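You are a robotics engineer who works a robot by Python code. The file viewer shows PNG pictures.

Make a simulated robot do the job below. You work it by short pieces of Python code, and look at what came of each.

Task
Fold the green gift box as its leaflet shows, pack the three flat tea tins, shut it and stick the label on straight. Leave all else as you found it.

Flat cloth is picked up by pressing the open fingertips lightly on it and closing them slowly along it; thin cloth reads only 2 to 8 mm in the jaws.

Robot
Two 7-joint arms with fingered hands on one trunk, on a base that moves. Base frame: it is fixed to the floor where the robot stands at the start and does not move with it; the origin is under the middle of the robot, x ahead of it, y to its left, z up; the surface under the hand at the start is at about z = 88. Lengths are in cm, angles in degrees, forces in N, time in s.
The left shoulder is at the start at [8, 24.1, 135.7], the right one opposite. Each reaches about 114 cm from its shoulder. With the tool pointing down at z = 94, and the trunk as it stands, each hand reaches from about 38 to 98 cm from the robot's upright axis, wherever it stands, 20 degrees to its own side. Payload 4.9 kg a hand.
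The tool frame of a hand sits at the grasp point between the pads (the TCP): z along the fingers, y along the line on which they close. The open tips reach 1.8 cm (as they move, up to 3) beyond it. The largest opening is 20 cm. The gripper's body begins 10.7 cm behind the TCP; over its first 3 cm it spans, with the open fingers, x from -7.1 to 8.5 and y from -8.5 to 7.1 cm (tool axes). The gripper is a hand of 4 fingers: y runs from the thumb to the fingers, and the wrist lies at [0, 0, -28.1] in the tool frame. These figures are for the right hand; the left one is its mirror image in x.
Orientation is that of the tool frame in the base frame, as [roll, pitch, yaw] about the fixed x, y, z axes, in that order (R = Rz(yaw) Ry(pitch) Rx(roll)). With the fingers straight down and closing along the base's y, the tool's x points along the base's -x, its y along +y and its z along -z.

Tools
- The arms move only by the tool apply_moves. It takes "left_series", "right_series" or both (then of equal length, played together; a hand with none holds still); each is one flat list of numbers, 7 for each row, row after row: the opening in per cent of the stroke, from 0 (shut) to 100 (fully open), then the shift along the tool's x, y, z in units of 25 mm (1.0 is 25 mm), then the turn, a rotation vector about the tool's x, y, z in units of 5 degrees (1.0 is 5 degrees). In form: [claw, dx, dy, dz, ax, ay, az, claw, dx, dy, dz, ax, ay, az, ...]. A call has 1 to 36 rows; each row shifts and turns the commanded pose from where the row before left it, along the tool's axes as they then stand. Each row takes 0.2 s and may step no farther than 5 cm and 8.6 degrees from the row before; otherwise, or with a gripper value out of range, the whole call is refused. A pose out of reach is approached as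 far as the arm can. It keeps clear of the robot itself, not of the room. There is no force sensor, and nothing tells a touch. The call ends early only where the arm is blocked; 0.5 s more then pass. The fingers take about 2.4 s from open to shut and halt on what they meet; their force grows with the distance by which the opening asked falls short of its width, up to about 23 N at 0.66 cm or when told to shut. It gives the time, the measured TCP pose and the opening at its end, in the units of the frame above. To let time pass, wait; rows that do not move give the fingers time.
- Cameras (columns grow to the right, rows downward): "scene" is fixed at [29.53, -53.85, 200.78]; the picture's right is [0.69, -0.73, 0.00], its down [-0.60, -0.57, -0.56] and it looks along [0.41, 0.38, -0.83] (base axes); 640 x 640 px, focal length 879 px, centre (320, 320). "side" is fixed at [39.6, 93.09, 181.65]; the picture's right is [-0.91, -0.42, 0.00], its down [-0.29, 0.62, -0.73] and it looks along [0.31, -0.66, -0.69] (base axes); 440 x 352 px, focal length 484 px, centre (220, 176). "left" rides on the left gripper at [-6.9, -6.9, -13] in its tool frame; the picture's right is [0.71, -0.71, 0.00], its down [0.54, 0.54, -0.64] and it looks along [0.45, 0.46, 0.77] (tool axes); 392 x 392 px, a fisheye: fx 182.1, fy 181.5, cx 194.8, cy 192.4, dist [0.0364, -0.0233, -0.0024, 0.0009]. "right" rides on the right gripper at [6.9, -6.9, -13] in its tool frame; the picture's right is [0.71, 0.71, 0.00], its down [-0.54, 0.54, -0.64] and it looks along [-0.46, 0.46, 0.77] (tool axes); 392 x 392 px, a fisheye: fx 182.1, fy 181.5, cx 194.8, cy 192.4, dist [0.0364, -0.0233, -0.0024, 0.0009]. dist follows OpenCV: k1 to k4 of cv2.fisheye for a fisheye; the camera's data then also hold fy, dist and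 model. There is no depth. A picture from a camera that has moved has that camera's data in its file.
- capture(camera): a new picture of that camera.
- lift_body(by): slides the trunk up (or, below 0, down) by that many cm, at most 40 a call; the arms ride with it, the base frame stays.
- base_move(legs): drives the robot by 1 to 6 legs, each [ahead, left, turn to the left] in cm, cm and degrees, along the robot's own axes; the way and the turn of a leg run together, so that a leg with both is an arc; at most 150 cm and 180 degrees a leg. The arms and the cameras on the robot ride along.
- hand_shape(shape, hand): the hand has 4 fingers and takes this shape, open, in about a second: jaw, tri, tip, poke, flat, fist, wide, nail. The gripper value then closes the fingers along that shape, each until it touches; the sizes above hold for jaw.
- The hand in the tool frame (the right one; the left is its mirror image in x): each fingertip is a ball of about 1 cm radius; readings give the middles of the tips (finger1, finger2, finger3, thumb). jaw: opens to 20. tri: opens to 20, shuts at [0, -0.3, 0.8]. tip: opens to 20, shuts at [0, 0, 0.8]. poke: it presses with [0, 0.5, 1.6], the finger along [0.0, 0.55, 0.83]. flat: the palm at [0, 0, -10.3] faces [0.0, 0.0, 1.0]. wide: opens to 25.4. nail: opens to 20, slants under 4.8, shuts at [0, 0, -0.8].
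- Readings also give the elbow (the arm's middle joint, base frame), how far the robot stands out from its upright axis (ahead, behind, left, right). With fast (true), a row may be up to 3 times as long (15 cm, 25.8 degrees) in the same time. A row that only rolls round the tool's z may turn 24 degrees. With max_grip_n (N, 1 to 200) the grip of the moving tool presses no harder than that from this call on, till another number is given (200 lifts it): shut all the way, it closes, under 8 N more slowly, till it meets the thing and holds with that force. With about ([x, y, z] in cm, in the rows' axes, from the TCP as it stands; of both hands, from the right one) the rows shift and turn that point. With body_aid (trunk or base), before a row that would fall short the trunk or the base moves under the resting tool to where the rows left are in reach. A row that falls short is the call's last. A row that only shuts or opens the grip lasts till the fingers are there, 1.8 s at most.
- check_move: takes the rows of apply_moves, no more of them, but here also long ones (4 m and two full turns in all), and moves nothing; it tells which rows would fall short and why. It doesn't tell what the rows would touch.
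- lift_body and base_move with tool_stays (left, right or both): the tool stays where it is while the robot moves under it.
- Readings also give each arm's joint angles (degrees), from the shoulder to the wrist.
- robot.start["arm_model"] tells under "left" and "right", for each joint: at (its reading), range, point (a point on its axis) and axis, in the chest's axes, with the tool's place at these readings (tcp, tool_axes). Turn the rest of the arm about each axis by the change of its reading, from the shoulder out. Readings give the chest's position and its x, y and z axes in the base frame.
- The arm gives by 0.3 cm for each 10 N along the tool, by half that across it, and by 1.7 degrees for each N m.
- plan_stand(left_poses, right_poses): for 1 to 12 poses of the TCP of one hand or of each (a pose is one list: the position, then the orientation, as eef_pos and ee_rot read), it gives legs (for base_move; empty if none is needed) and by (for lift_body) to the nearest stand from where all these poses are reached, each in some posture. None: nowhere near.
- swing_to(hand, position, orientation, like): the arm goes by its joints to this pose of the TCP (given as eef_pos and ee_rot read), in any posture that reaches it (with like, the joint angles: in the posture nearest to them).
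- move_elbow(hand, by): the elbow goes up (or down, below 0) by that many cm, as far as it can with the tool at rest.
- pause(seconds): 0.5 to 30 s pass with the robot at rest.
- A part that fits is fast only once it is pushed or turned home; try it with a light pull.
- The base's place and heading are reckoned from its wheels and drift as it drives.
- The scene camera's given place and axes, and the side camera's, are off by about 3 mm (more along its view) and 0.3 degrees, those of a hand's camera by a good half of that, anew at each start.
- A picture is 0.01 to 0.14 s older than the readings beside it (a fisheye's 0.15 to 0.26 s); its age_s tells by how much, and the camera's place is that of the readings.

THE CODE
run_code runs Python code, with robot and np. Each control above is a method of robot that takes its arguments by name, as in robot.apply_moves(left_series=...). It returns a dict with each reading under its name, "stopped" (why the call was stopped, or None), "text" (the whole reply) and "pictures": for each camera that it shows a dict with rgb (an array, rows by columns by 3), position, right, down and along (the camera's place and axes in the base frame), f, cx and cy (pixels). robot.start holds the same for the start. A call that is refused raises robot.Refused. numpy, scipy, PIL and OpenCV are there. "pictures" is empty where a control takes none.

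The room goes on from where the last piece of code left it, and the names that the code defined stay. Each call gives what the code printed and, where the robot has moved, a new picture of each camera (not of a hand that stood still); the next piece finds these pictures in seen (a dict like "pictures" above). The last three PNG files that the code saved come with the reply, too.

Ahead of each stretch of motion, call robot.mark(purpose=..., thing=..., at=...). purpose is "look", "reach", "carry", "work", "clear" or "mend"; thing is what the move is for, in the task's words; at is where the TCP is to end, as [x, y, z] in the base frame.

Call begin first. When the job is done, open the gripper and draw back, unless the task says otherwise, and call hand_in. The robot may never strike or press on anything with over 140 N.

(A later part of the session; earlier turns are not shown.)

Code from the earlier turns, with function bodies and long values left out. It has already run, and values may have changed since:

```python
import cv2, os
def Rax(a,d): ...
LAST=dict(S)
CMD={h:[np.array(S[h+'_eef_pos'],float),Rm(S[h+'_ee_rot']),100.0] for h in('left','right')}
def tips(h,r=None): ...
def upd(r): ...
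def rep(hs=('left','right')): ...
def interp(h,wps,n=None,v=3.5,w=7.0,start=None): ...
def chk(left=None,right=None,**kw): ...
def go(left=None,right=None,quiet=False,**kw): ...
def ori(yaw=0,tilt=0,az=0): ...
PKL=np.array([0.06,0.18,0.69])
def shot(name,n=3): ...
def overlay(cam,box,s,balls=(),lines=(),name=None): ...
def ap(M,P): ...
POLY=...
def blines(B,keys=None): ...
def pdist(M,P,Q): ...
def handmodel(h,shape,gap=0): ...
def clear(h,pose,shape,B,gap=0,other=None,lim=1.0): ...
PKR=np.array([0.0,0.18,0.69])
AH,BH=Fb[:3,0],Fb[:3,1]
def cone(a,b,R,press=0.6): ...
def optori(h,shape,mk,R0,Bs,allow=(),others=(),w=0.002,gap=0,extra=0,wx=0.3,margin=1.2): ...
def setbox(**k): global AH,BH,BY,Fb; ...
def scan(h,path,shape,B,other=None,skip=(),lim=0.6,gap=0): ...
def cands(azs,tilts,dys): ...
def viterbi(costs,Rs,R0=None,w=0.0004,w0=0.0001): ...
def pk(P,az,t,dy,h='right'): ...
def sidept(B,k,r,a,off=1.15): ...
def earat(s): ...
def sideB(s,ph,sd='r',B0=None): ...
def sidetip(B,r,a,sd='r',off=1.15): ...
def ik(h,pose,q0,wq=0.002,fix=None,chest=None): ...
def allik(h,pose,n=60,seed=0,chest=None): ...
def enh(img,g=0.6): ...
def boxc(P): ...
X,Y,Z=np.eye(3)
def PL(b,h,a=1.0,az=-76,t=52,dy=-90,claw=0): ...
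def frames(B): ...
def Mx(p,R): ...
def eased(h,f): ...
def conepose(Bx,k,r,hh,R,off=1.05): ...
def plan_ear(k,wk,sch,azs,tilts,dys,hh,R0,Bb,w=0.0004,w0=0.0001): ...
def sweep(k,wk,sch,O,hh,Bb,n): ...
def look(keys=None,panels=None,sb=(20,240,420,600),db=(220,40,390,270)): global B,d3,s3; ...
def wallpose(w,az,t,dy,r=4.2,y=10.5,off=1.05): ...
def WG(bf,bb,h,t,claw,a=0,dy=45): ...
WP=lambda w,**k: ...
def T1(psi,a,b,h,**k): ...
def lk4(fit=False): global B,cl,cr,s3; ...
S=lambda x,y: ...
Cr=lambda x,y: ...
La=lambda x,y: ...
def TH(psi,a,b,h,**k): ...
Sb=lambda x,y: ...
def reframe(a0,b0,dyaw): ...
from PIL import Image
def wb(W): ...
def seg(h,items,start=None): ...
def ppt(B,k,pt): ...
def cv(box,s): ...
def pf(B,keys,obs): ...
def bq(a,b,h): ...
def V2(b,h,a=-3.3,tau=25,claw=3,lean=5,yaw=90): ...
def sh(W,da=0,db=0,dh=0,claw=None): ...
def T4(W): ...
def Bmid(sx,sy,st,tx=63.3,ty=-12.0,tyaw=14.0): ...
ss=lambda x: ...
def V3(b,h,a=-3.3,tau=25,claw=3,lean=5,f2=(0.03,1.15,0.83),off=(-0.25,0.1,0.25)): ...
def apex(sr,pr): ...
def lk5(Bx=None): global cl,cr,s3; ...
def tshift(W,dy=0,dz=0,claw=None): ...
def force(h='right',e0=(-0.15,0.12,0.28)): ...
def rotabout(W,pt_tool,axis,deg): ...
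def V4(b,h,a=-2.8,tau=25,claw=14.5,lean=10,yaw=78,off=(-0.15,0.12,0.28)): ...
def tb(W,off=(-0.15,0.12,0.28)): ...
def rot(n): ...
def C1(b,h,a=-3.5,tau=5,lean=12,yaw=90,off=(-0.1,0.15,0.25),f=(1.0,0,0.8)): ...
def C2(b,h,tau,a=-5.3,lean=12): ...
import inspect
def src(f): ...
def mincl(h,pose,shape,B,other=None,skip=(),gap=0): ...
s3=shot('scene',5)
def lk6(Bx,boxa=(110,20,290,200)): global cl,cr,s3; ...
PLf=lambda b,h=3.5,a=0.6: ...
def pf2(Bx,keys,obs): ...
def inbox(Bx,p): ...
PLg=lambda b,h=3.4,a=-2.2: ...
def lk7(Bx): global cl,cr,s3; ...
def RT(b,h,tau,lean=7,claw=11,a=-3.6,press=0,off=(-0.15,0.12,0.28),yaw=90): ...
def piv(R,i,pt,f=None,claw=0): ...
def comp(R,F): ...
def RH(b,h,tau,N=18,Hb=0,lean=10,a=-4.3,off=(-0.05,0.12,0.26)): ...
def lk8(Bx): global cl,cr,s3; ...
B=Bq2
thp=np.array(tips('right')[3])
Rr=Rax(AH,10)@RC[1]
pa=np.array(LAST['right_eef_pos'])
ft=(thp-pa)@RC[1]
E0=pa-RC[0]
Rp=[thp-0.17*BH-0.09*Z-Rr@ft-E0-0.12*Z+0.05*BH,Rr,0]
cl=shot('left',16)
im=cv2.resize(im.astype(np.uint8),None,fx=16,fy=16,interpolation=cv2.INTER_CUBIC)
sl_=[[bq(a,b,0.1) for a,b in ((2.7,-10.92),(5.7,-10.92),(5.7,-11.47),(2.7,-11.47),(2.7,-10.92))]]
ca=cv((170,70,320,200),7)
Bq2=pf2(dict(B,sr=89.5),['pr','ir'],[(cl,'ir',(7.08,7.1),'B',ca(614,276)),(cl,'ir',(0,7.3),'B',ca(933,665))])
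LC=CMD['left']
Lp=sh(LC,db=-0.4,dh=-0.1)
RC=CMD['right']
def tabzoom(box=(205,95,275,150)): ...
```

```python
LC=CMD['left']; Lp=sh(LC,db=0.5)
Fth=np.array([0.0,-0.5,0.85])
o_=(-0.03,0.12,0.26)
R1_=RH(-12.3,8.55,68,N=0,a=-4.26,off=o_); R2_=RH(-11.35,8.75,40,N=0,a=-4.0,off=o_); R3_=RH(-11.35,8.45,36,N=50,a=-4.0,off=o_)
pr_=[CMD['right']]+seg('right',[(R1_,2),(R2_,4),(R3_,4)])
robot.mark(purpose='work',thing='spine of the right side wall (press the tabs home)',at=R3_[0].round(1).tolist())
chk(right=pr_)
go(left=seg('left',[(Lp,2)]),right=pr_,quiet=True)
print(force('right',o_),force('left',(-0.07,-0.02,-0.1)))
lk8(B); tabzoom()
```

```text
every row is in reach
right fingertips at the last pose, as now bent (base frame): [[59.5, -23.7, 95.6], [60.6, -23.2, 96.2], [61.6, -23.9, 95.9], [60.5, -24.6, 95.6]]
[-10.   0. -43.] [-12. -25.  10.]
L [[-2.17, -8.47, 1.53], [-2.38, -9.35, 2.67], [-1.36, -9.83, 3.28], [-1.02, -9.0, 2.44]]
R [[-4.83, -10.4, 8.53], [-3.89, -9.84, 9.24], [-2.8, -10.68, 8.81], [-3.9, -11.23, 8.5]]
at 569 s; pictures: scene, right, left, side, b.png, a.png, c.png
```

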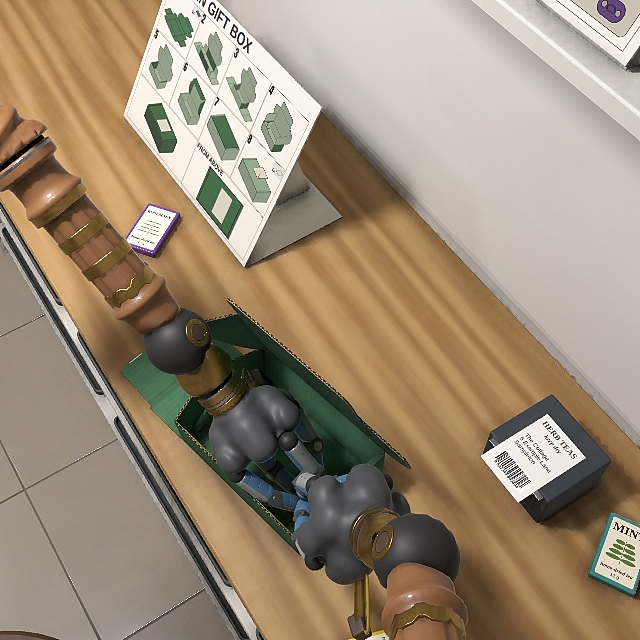

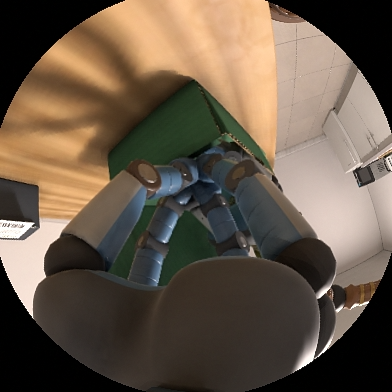

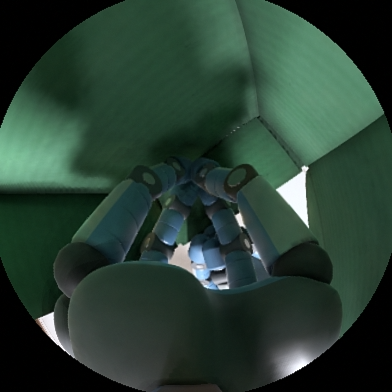

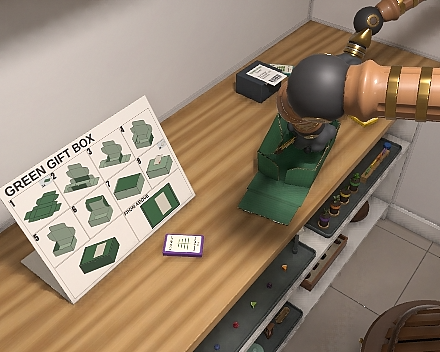

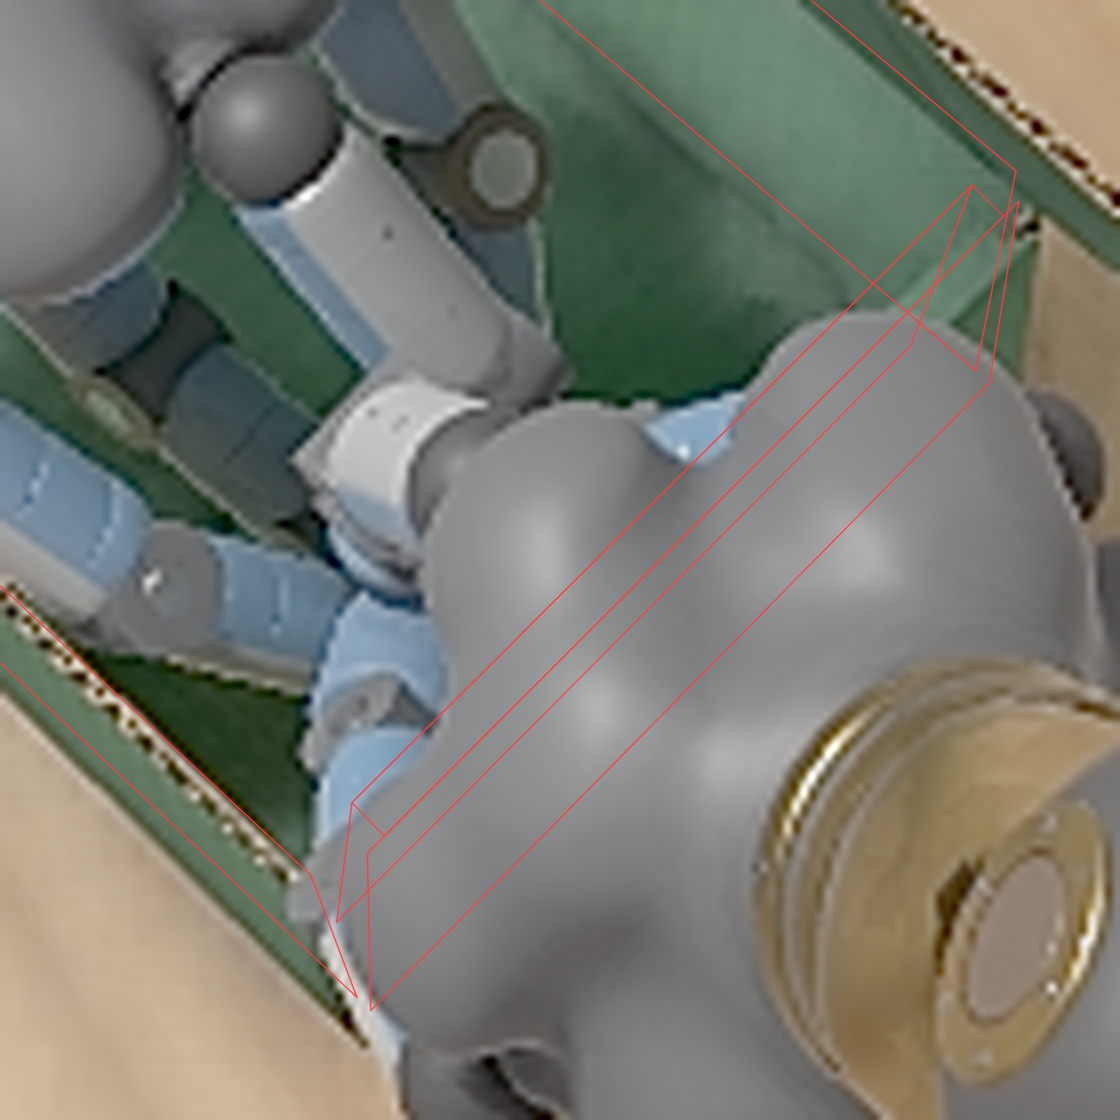

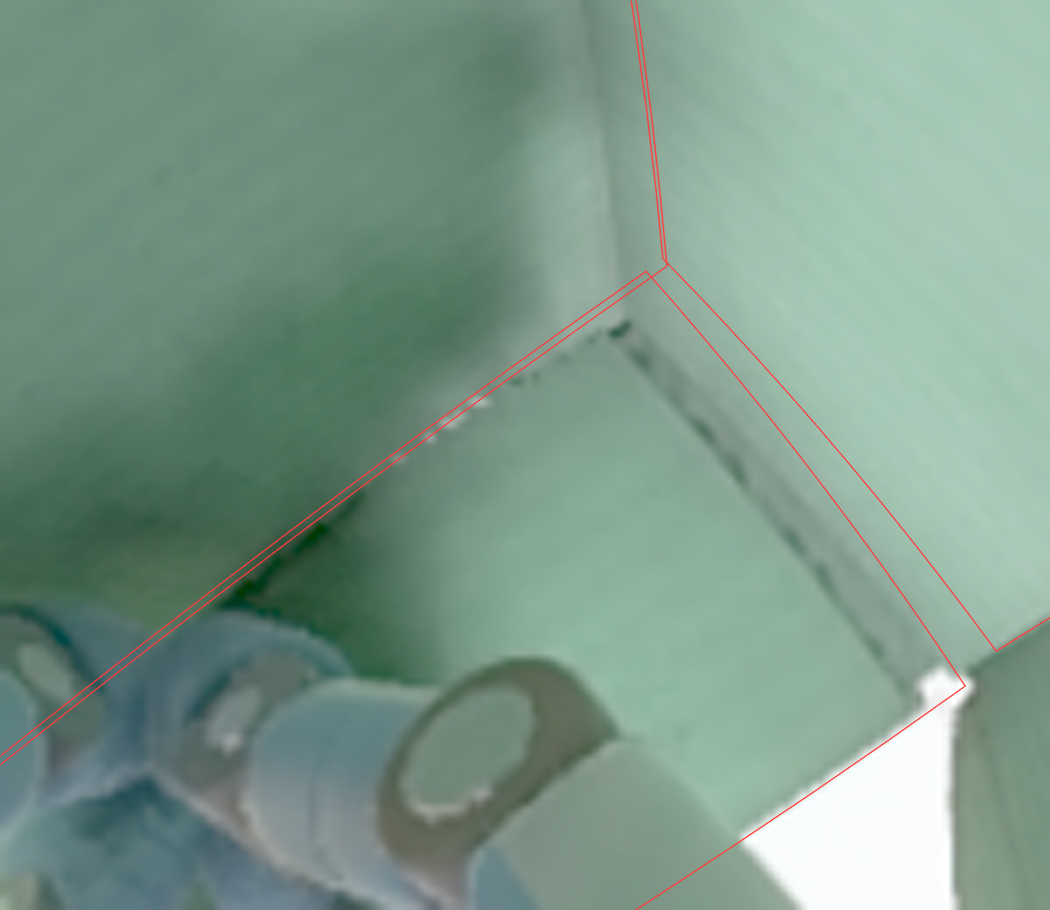

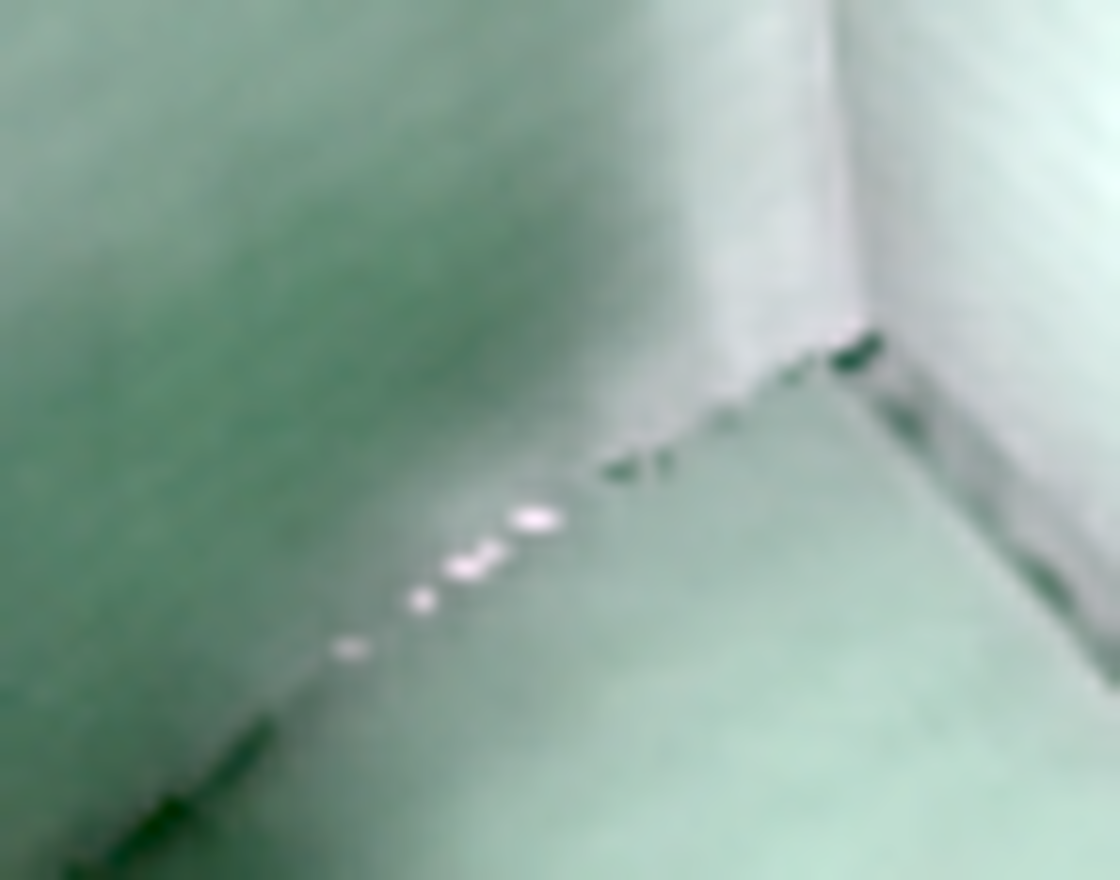

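```python
LC=CMD['left']; Lp=sh(LC,db=2.2,dh=0.8,da=0.5)
R4_=RH(-11.3,8.75,36,N=0,a=-3.9,off=o_)
robot.mark(purpose='clear',thing='right side wall of the gift box',at=R4_[0].round(1).tolist())
go(left=seg('left',[(Lp,3)]),right=[CMD['right']]*1+seg('right',[(R4_,3)]),quiet=True)
print(force('right',o_),force('left',(-0.07,-0.02,-0.1)))
lk8(B); tabzoom()
```

```text
[ 6. -1.  8.] [ -0.  -1. -10.]
L [[-1.84, -6.65, 2.59], [-2.06, -7.53, 3.72], [-1.06, -8.22, 4.39], [-0.69, -7.19, 3.5]]
R [[-5.0, -10.45, 8.83], [-3.94, -9.89, 9.51], [-2.95, -10.64, 9.11], [-4.01, -11.37, 8.63]]
at 575 s; pictures: scene, right, left, side, b.png, a.png, c.png
```

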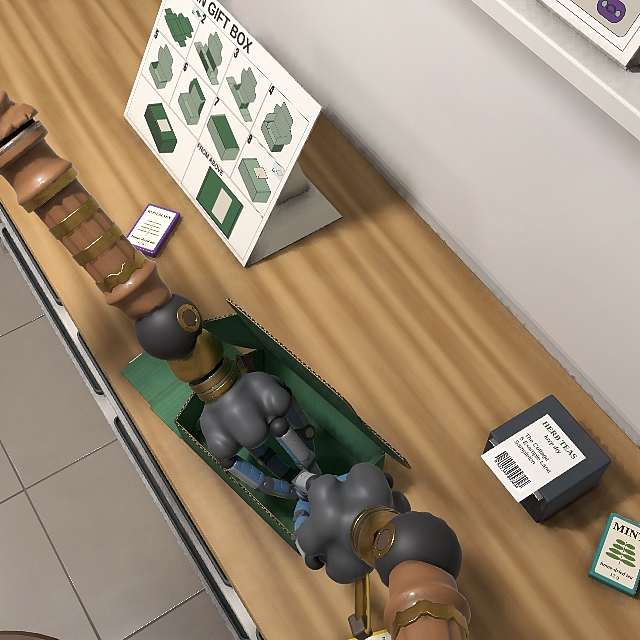

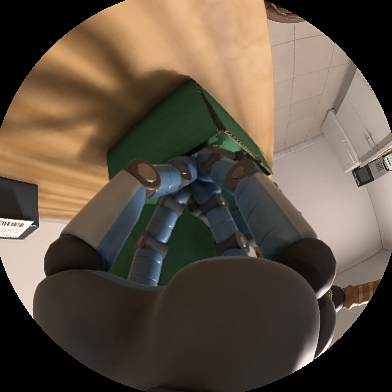

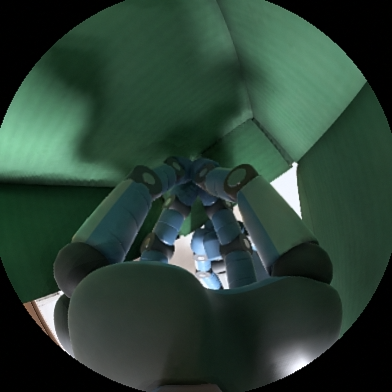

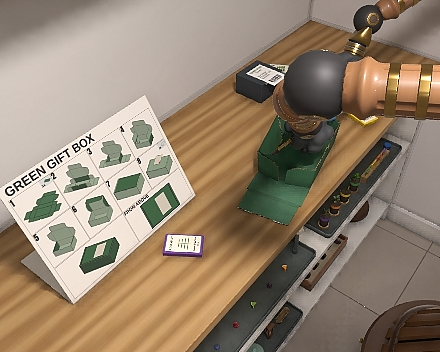

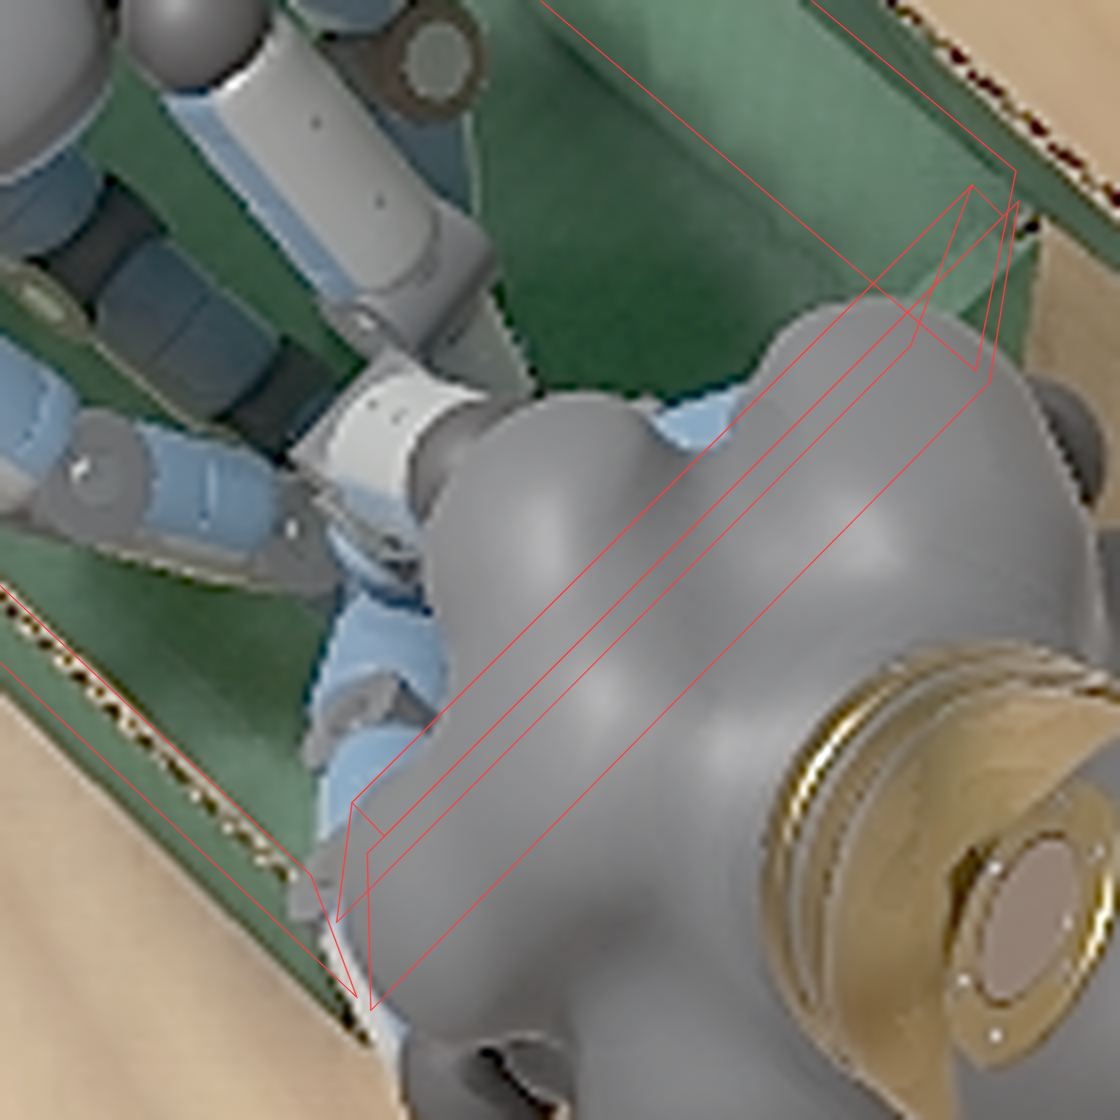

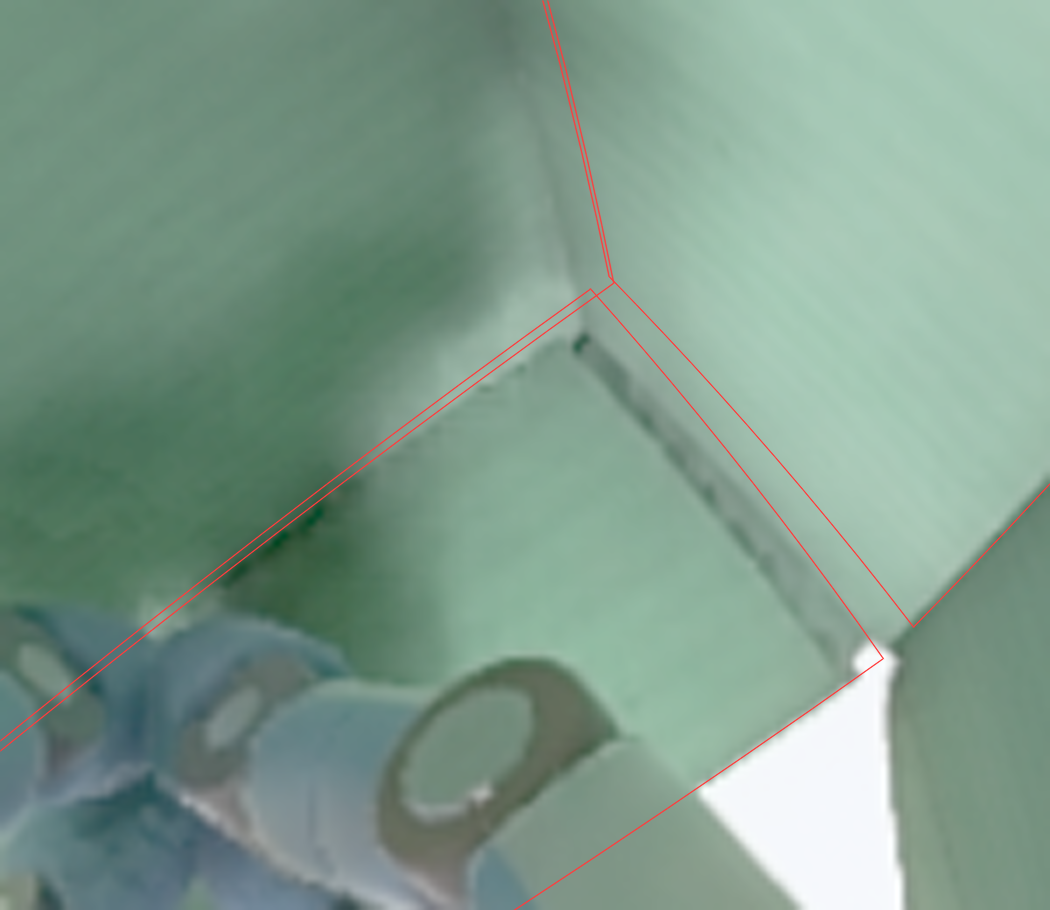

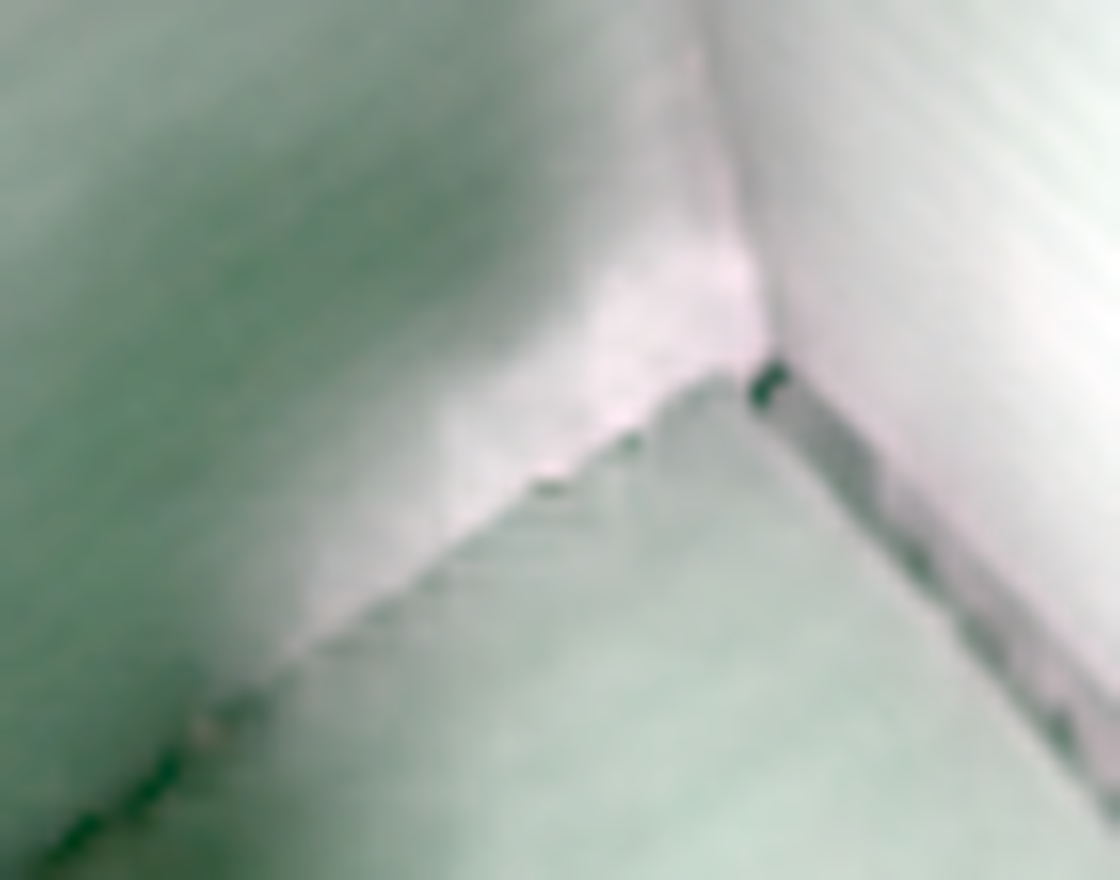

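```python
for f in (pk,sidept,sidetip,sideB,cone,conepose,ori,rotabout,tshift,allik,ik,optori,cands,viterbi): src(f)
print(PKL,PKR)
overlay(dict(s3,rgb=enh(s3['rgb'],0.6)),(100,280,430,570),3,lines=blines(dict(B,x=64.2,y=-14.2,yaw=-0.9),('lid','dl','front','back','sl','il','sr','efl','ebl')),name='c.png')
```

```text
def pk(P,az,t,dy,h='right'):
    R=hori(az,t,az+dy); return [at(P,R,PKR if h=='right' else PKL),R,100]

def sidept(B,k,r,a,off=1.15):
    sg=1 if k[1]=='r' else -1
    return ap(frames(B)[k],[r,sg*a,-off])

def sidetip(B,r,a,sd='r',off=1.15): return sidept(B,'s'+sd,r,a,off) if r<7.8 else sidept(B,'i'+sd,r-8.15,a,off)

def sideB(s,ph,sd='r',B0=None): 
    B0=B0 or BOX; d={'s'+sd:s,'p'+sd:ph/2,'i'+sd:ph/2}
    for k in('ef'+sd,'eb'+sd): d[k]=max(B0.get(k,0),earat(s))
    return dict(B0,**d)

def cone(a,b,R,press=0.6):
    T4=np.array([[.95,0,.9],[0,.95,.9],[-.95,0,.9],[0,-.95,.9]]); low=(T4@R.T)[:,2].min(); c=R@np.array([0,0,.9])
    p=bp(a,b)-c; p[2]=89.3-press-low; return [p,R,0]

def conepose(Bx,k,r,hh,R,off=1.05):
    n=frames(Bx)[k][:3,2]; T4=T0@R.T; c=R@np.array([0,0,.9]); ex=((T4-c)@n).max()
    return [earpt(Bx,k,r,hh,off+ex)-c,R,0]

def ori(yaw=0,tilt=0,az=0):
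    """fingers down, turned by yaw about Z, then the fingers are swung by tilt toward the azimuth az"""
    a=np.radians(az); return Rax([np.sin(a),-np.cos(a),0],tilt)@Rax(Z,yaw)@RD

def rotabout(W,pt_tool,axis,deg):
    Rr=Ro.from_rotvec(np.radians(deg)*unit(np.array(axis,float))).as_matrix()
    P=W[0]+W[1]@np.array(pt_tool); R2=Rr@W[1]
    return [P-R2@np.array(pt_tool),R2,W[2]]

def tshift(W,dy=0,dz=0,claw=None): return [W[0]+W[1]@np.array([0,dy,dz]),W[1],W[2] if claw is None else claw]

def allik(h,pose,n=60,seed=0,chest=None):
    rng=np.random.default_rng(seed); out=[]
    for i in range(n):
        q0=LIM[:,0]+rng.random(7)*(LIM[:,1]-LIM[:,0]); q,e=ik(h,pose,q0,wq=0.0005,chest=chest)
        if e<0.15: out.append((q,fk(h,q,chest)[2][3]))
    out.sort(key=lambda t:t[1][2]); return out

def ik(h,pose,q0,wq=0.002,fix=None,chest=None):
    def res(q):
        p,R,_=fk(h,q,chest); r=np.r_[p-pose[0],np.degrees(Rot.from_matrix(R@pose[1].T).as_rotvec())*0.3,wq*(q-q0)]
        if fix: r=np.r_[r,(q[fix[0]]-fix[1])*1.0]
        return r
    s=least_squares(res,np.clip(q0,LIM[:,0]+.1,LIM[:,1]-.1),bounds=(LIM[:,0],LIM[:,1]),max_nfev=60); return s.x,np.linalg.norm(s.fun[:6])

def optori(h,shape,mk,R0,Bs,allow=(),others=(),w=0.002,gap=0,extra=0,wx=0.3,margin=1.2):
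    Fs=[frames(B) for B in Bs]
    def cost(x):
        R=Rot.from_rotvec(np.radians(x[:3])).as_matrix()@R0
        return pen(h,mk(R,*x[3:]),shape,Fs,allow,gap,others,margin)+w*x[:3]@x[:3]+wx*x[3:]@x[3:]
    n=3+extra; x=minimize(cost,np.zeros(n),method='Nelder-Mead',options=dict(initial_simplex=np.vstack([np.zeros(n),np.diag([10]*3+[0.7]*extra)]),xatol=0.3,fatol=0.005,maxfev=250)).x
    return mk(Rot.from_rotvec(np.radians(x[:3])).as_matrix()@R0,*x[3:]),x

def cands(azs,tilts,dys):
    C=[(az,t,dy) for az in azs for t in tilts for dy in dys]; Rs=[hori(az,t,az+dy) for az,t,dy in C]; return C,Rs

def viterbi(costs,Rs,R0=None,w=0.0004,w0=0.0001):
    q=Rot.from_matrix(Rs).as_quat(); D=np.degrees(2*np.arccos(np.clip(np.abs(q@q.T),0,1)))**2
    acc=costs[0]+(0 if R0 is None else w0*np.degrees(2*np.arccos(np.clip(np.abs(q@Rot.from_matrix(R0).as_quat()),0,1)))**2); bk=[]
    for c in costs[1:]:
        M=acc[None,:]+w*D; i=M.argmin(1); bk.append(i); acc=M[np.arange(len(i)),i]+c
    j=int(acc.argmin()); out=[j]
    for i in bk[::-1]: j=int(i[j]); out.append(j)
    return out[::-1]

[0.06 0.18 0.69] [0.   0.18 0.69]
at 575 s; pictures: c.png
```

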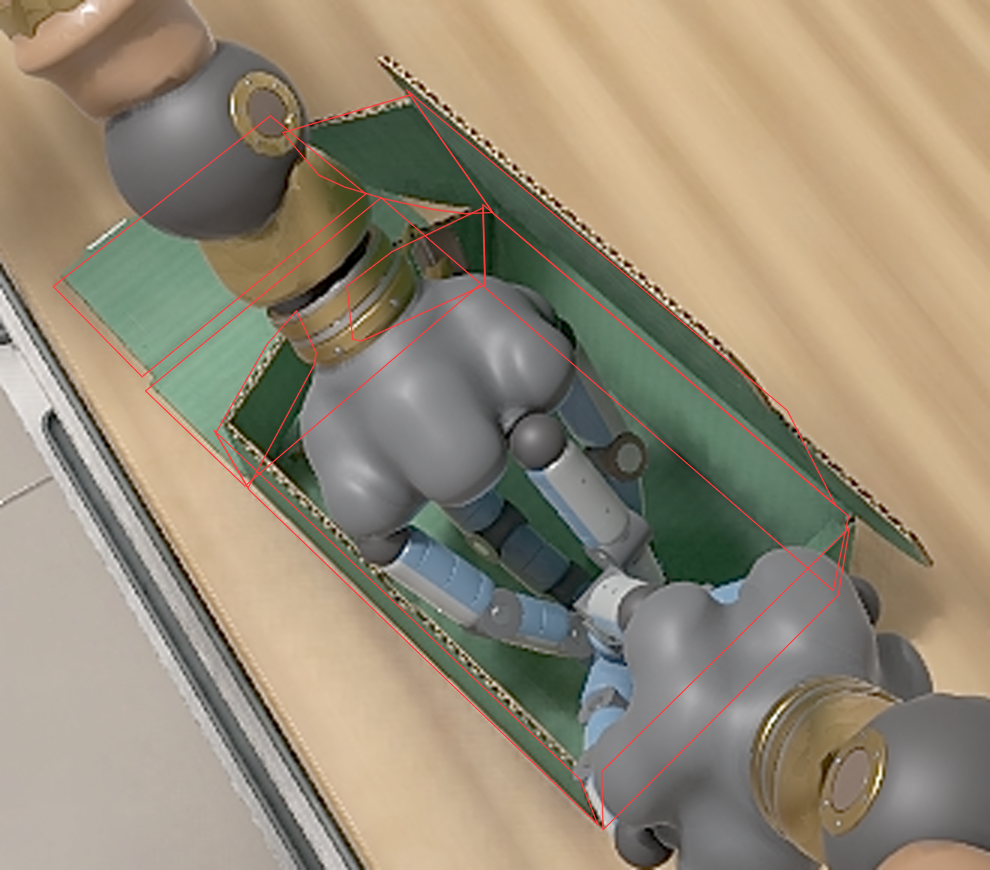

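```python
cs=cv((100,280,430,570),3)
obs=[(s3,'il',(7.08,7.1),'F',cs(62,280)),(s3,'front',(7.35,11.55),'L',cs(228,425)),(s3,'front',(0,11.55),'L',cs(254,484)),(s3,'back',(7.33,11.55),'L',cs(490,208)),(s3,'back',(7.33,11.55),'R',cs(852,517)),(s3,'sr',(0,7.68),'F',cs(602,827)),(s3,'tuck',(6.5,9.2),'L',cs(381,60))]
B=pf2(dict(B,sr=90,pr=90,ir=90),['x','y','yaw','front','back','lid'],obs)
setbox(x=B['x'],y=B['y'],yaw=B['yaw'])
print('L',[boxc(p).round(2).tolist() for p in tips('left')]); print('R',[boxc(p).round(2).tolist() for p in tips('right')])
WL=[np.array(LAST['left_eef_pos']),CMD['left'][1],0]
print(clear('left',WL,'jaw',B,lim=1.5))
piv0=bq(-3.4,-11.2,0)
def rotB(Bx,c,deg):
    d=Rax(Z,deg)@(np.array([Bx['x'],Bx['y'],0])-c*[1,1,0])+c*[1,1,0]; return dict(Bx,x=d[0],y=d[1],yaw=Bx['yaw']+deg)
def overh(Bx,a,b):
    yw=np.radians(Bx['yaw']); x=Bx['x']+a*np.cos(yw)-b*np.sin(yw); y=Bx['y']+a*np.sin(yw)+b*np.cos(yw); return round((53.05+0.226*y-x)*np.cos(np.radians(12.75)),1)
for d in (8,10,12,14): Br=rotB(B,piv0,d); print(d,[overh(Br,-7.4,b) for b in (11.9,18,21,24,27)])
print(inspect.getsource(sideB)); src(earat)
```

```text
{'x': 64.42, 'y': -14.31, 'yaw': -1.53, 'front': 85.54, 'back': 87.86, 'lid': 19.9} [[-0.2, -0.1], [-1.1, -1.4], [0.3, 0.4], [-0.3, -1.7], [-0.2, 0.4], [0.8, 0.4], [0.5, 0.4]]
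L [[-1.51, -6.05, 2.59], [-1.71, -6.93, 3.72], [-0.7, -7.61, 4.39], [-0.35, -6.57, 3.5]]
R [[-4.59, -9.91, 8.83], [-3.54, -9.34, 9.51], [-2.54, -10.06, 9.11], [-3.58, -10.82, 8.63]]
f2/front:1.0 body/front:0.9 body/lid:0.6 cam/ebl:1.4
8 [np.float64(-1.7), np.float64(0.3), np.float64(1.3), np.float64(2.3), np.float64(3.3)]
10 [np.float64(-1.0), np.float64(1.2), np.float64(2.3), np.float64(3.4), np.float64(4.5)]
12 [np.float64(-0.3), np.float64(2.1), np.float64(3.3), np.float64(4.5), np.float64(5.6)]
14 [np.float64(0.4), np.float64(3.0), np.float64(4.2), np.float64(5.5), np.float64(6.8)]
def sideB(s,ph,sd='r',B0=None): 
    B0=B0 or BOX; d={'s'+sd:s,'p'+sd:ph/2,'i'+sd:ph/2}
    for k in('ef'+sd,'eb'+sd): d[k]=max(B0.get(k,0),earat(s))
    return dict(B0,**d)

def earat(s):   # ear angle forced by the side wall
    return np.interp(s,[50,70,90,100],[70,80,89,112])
at 575 s; pictures: none, as the robot has not moved
```

```python
Fth=np.array([0.0,-0.55,0.85])
Rpin=RH(-11.35,8.45,36,N=14,a=-3.5,off=o_,lean=10)
piv0=bq(-3.5,-11.35,0)
def rotW(W,c,deg): return [c+Rax(Z,deg)@(W[0]-c),Rax(Z,deg)@W[1],W[2]]
LC=CMD['left']; L1=sh(LC,da=-1.0,db=0.8,dh=0.0)
degs=(1.5,4,7,9.7,11.5)
pl=seg('left',[(L1,3)])+[rotW(L1,piv0,d) for d in degs]
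pr_=seg('right',[(sh(Rpin,dh=0.5),1),(Rpin,2)])+[rotW(Rpin,piv0,d) for d in degs]
print(clear('left',L1,'jaw',B,lim=1.0))
r=chk(left=pl,right=pr_)
Br=rotB(B,piv0,11.5)
print(clear('right',pr_[-1],'jaw',Br,lim=1.0))
```

```text
f2/front:0.2 body/front:0.1 cam/ebl:0.9
every row is in reach
left fingertips at the last pose, as now bent (base frame): [[60.5, -19.5, 90.7], [60.4, -20.3, 91.7], [61.5, -20.8, 92.3], [61.7, -19.7, 91.5]]
right fingertips at the last pose, as now bent (base frame): [[59.4, -24.7, 96.4], [60.4, -24.0, 97.1], [61.5, -24.6, 96.6], [60.6, -25.4, 96.3]]
f1_tip/efr:-0.1 f3_tip/efr:0.5 th_tip/efr:-0.6 f1_tip/sr:0.0 f3_tip/sr:0.3 th_tip/sr:-0.8 f1_tip/pr:-0.4 f2_tip/pr:0.7 f3_tip/pr:-0.0 th_tip/pr:-0.8 f1_tip/ir:-0.4 f2_tip/ir:0.7 f3_tip/ir:-0.0 th_tip/ir:-0.4
at 577 s; pictures: scene, side
```

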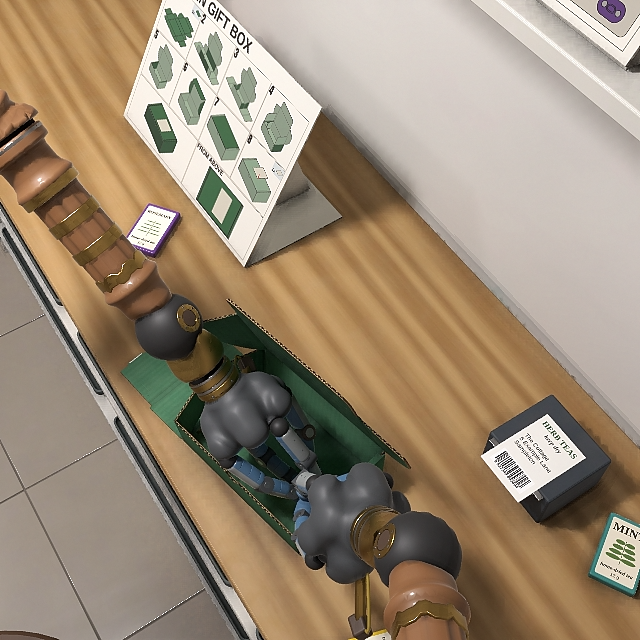

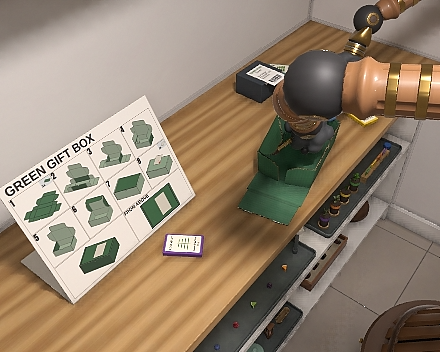

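```python
degs=(1.5,4.5,8,11,13)
pl=seg('left',[(L1,3)])+[rotW(L1,piv0,d) for d in degs]
pr_=seg('right',[(sh(Rpin,dh=0.5),1),(Rpin,2)])+[rotW(Rpin,piv0,d*11.5/13) for d in degs]
robot.mark(purpose='work',thing='gift box (turn it so the left flap overhangs)',at=pl[-1][0].round(1).tolist())
go(left=pl,right=pr_); print(force('right',o_))
s3=shot('scene',6)
overlay(dict(s3,rgb=enh(s3['rgb'],0.6)),(60,280,430,570),3,lines=blines(Br,('lid','dl','front','back','sl','il','sr','efl','ebl')),name='c.png')
```

```text
t 579.2 stopped None
left wide p [ 60.67 -19.29  92.06] err [-0.1   0.05 -0.01] rerr [ 0.38  0.14 -0.37] gap 0.0 q [15.6, 82.0, -128.5, 100.3, 13.9, -19.7, -16.8] elb [51.15, 32.8, 136.91]
   tips tool [[-1.09, 0.32, 1.03], [0.31, 0.66, 0.85], [1.36, -0.24, 0.98], [0.04, -0.74, 0.9]]
   tips base [[60.36, -19.39, 90.56], [60.33, -20.29, 91.69], [61.46, -20.76, 92.36], [61.6, -19.67, 91.46]]
right jaw p [ 60.27 -25.49  97.33] err [-0.24  0.17  0.39] rerr [ 0.42 -0.13 -0.1 ] gap 0.0 q [68.7, 81.2, -116.1, 103.6, 111.7, -45.9, -84.7] elb [27.32, -63.48, 136.86]
   tips tool [[0.98, 0.48, 0.99], [-0.2, 1.13, 0.9], [-1.27, 0.2, 0.88], [0.03, -0.4, 0.7]]
   tips base [[59.24, -24.68, 96.65], [60.23, -24.03, 97.31], [61.49, -24.59, 96.97], [60.36, -25.38, 96.54]]
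[14. -4. -6.]
at 580 s; pictures: scene, right, left, side, c.png
```

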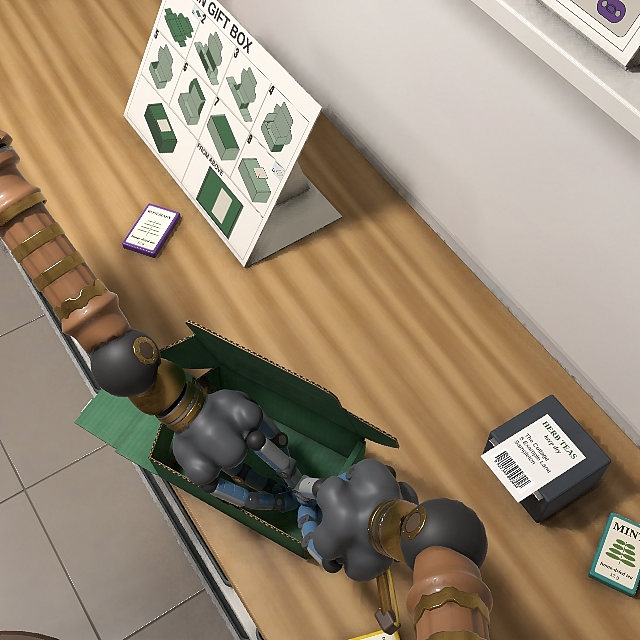

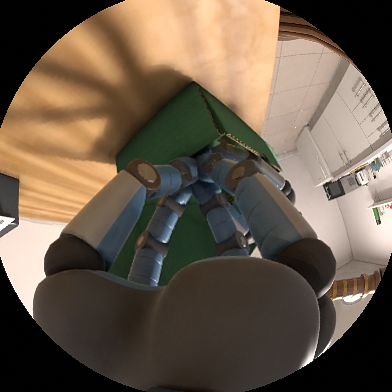

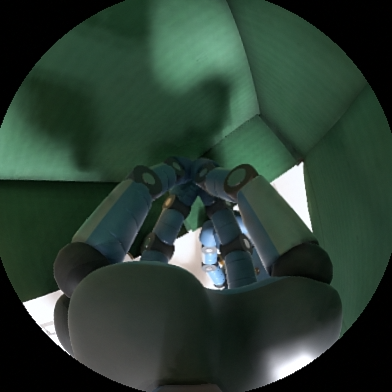

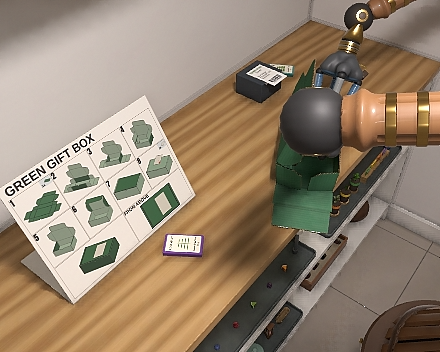

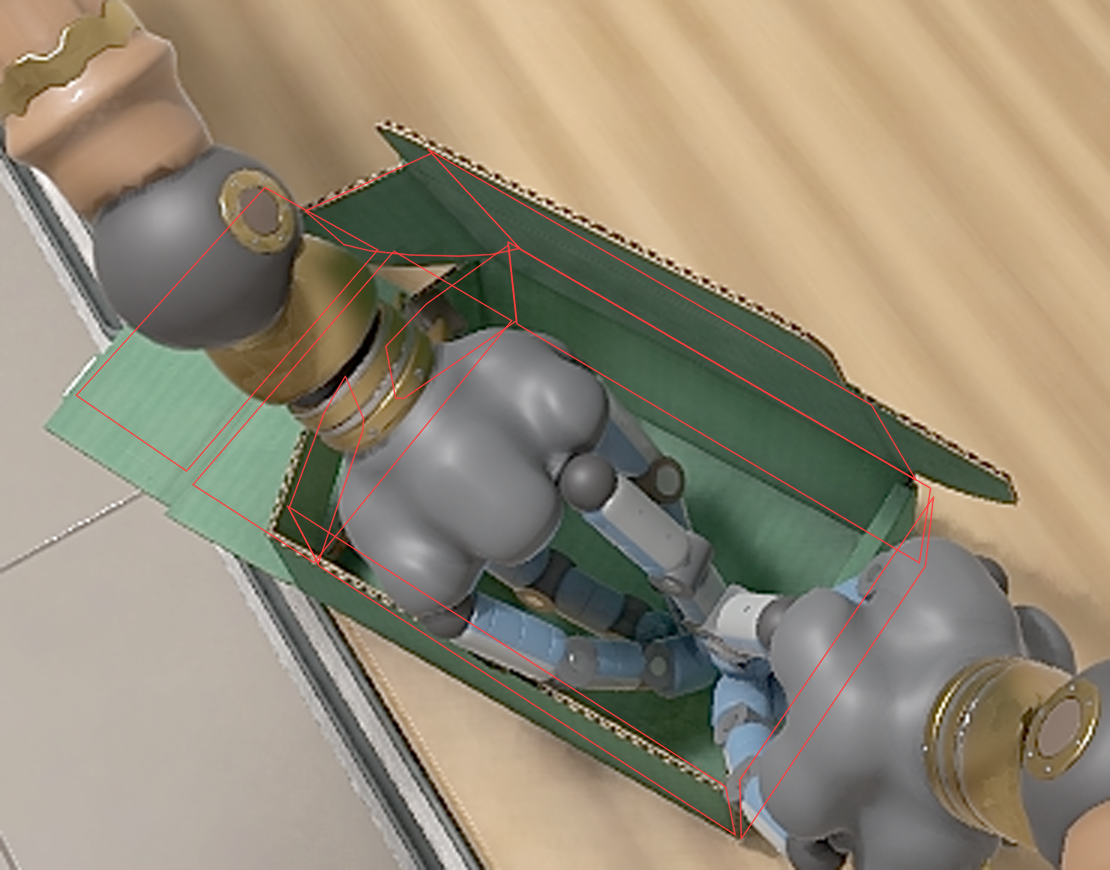

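```python
cs=cv((60,280,430,570),3)
obs=[(s3,'il',(7.08,7.1),'F',cs(45,428)),(s3,'sl',(7.28,7.68),'F',cs(167,516)),(s3,'front',(7.35,11.55),'L',cs(271,532)),(s3,'front',(0,11.55),'L',cs(294,582)),(s3,'back',(7.33,11.55),'L',cs(482,262)),(s3,'back',(7.33,11.55),'R',cs(917,478)),(s3,'sr',(0,7.68),'F',cs(743,838)),(s3,'tuck',(6.5,9.2),'L',cs(379,124))]
B=pf2(Br,['x','y','yaw','front','back','lid'],obs)
setbox(x=B['x'],y=B['y'],yaw=B['yaw'])
print('L',[boxc(p).round(2).tolist() for p in tips('left')]); print('R',[boxc(p).round(2).tolist() for p in tips('right')])
print([overh(B,-7.4,b) for b in (11.9,18,21,24,27)])
LC=CMD['left']; print(np.degrees(np.arccos(-LC[1][2,2])), np.degrees(np.arctan2(LC[1][:,2]@BH,LC[1][:,2]@AH)))
def PKl(a,b,h,az,t,dy): return pk(bq(a,b,h),az,t,dy,'left')
X1=PL(-6.0,7.0,-0.9,-80,47,-90); X2=PL(-3.5,11.5,-3.0,-66,50,-85); X3=PL(4,16,-7,-58,58,-65); X4=PL(12,17.5,-9,-50,65,-45)
pe=interp('left',[X1,X2,X3,X4],v=3.5,w=7.0); print(len(pe))
scan('left',pe,'jaw',B,other=('right',CMD['right'],'jaw',0),lim=0.3)
print('poke at X4:',clear('left',X4,'poke',B,lim=2.5),'| open jaw:',clear('left',X4,'jaw',B,gap=20,lim=1.5))
def dlpt(lid,dl,u=4.8,v=-7.8,off=1.15):
    F=frames(dict(B,lid=lid,dl=dl))['dl']; return ap(F,[u,v,off])
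for lid,dl in ((19,45),(0,25),(-15,10),(-30,-5)): print(lid,dl,boxc(dlpt(lid,dl)).round(1))
```

```text
{'x': 61.36, 'y': -13.51, 'yaw': 13.26, 'front': 85.21, 'back': 87.63, 'lid': 19.48} [[0.2, 0.6], [0.7, -0.8], [-0.7, -0.4], [2.6, 2.2], [-2.0, -2.9], [-1.3, -0.0], [-0.5, 0.1], [2.8, 0.7]]
L [[-2.32, -5.49, 2.46], [-2.56, -6.37, 3.59], [-1.57, -7.08, 4.26], [-1.18, -6.05, 3.36]]
R [[-4.62, -10.39, 8.55], [-3.52, -9.98, 9.21], [-2.42, -10.81, 8.87], [-3.69, -11.32, 8.44]]
[np.float64(0.8), np.float64(3.5), np.float64(4.8), np.float64(6.1), np.float64(7.4)]
46.499999999999986 -82.89000000000001
14
0 [ 61.5 -19.   93.6] body/lid:0.2
1 [ 61.9 -18.3  95.9] body/lid:-0.4 body/tuck:0.2 cam/dl:0.0
poke at X4:  | open jaw: 
19 45 [ 1.7 13.4 13.6]
0 25 [ 5.2 14.7 15.2]
-15 10 [ 8.4 15.3 15.3]
-30 -5 [11.5 15.7 14.3]
at 580 s; pictures: none, as the robot has not moved
```

```python
st=[(19,45),(0,25),(-15,10),(-30,-5)]
res=[]
for az in (-60,-45,-30,-15):
  for t in (55,67,80):
    for dy in (-90,-45,0,45):
      m=9;kk=None
      for lid,dl in st:
        Bs=dict(B,lid=lid,dl=dl); W=pk(dlpt(lid,dl),az,t,dy,'left')
        H,N=handmodel('left','poke',0); Q=W[0]+H[:,:3]@W[1].T; F=frames(Bs)
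        for k in POLY:
            d=pdist(F[k],POLY[k],Q)-H[:,3]
            if k=='dl': d=np.where([n.startswith('th') for n in N],9,d)
            if d.min()<m: m=d.min(); kk=(k,N[int(d.argmin())])
      res.append((round(float(m),1),kk,az,t,dy))
res.sort(reverse=True)
for r in res[:14]: print(r)
print([r for r in res if r[4]==-45][:6])
H,N=handmodel('left','poke',0)
for n in sorted(set(N)): m=np.array(N)==n; print(n,H[m].round(1).tolist() if n.endswith('tip') or n=='cam' else m.sum())
```

```text
(1.6, ('dl', 'f2_tip'), -60, 80, -45)
(1.5, ('dl', 'f2_tip'), -60, 80, 45)
(1.3, ('dl', 'f2_tip'), -45, 80, 45)
(1.2, ('efl', 'f1'), -45, 80, -45)
(1.1, ('dl', 'f3_tip'), -45, 67, -45)
(1.1, ('dl', 'f2_tip'), -30, 80, 45)
(1.0, ('dl', 'f3_tip'), -60, 67, -45)
(1.0, ('dl', 'f2_tip'), -15, 80, 45)
(0.9, ('dl', 'f2_tip'), -45, 67, 45)
(0.8, ('dl', 'f2_tip'), -60, 67, 45)
(0.7, ('dl', 'f3_tip'), -30, 67, -45)
(0.6, ('efl', 'f1'), -15, 80, -90)
(0.6, ('efl', 'cam'), -15, 80, 0)
(0.5, ('dl', 'f3_tip'), -15, 67, -45)
[(1.6, ('dl', 'f2_tip'), -60, 80, -45), (1.2, ('efl', 'f1'), -45, 80, -45), (1.1, ('dl', 'f3_tip'), -45, 67, -45), (1.0, ('dl', 'f3_tip'), -60, 67, -45), (0.7, ('dl', 'f3_tip'), -30, 67, -45), (0.5, ('dl', 'f3_tip'), -15, 67, -45)]
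body 24
cam [[-7.2, -7.2, -13.6, 1.7], [-3.6, -3.6, -16.6, 0.9], [-4.1, -4.1, -16.3, 0.9], [-4.7, -4.7, -15.9, 0.9], [-5.3, -5.3, -15.6, 0.9], [-5.9, -5.9, -15.2, 0.9], [-6.4, -6.4, -14.9, 0.9], [-7.0, -7.0, -14.5, 0.9]]
f1 12
f1_tip [[-4.9, 0.0, -3.3, 1.0], [-4.1, 0.0, -3.5, 1.0], [-3.4, 0.0, -3.8, 1.0]]
f2 12
f2_tip [[0.0, 4.9, -3.3, 1.0], [0.0, 4.1, -3.5, 1.0], [0.0, 3.4, -3.8, 1.0]]
f3 12
f3_tip [[4.9, 0.0, -3.3, 1.0], [4.1, 0.0, -3.5, 1.0], [3.4, 0.0, -3.8, 1.0]]
neck 14
th 12
th_tip [[0.0, -0.5, -0.8, 1.0], [0.0, -0.1, -0.1, 1.0], [0.0, 0.2, 0.7, 1.0]]
wrist 1
at 580 s; pictures: none, as the robot has not moved
```

```python
X4=PL(12,17.5,-9,-52,70,-45)
pe=interp('left',[X1,X2,X3,X4],v=3.5,w=7.0)
Rp2=RH(-11.35,8.45,36,N=42,a=-3.7,off=o_,lean=10)
r=chk(left=pe,right=seg('right',[(Rp2,3)]))
robot.mark(purpose='reach',thing='left dust flap and lid of the gift box (lay them back, out of the side panel\'s way)',at=X4[0].round(1).tolist())
go(left=[CMD['left']]*1+pe,right=seg('right',[(Rp2,3)]),quiet=True)
r=upd(robot.hand_shape(shape='poke',hand='left')); CMD['left'][2]=100; rep(['left']); print(force('right',o_))
s3=shot('scene',6)
overlay(dict(s3,rgb=enh(s3['rgb'],0.6)),(60,280,430,570),3,lines=blines(B,('lid','dl','front','back','sl','il','sr','efl','ebl')),name='c.png')
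```

```text
every row is in reach
left fingertips at the last pose, as now bent (base frame): [[49.6, -4.1, 105.0], [50.1, -3.7, 106.2], [51.1, -2.8, 106.2], [50.4, -2.9, 105.1]]
right fingertips at the last pose, as now bent (base frame): [[59.0, -24.3, 95.7], [60.0, -23.7, 96.4], [61.2, -24.1, 96.0], [60.2, -25.0, 95.6]]
t 587.6 stopped None
left poke p [ 49.45  -2.98 105.78] err [-0.22 -0.14 -0.01] rerr [-0.04  0.02 -0.1 ] gap 0.0 q [69.5, 52.6, -138.0, 138.9, -27.8, -50.7, 21.8] elb [22.36, 54.44, 116.4]
   tips tool [[-3.04, 0.07, -3.51], [-0.02, 3.27, -3.6], [3.3, -0.02, -3.47], [0.01, 0.44, 0.52]]
   tips base [[44.94, -2.17, 105.01], [45.97, -3.16, 109.17], [49.0, 0.4, 109.14], [49.72, -3.59, 105.9]]
[ -6.  -4. -30.]
at 588 s; pictures: scene, right, left, side, c.png
```

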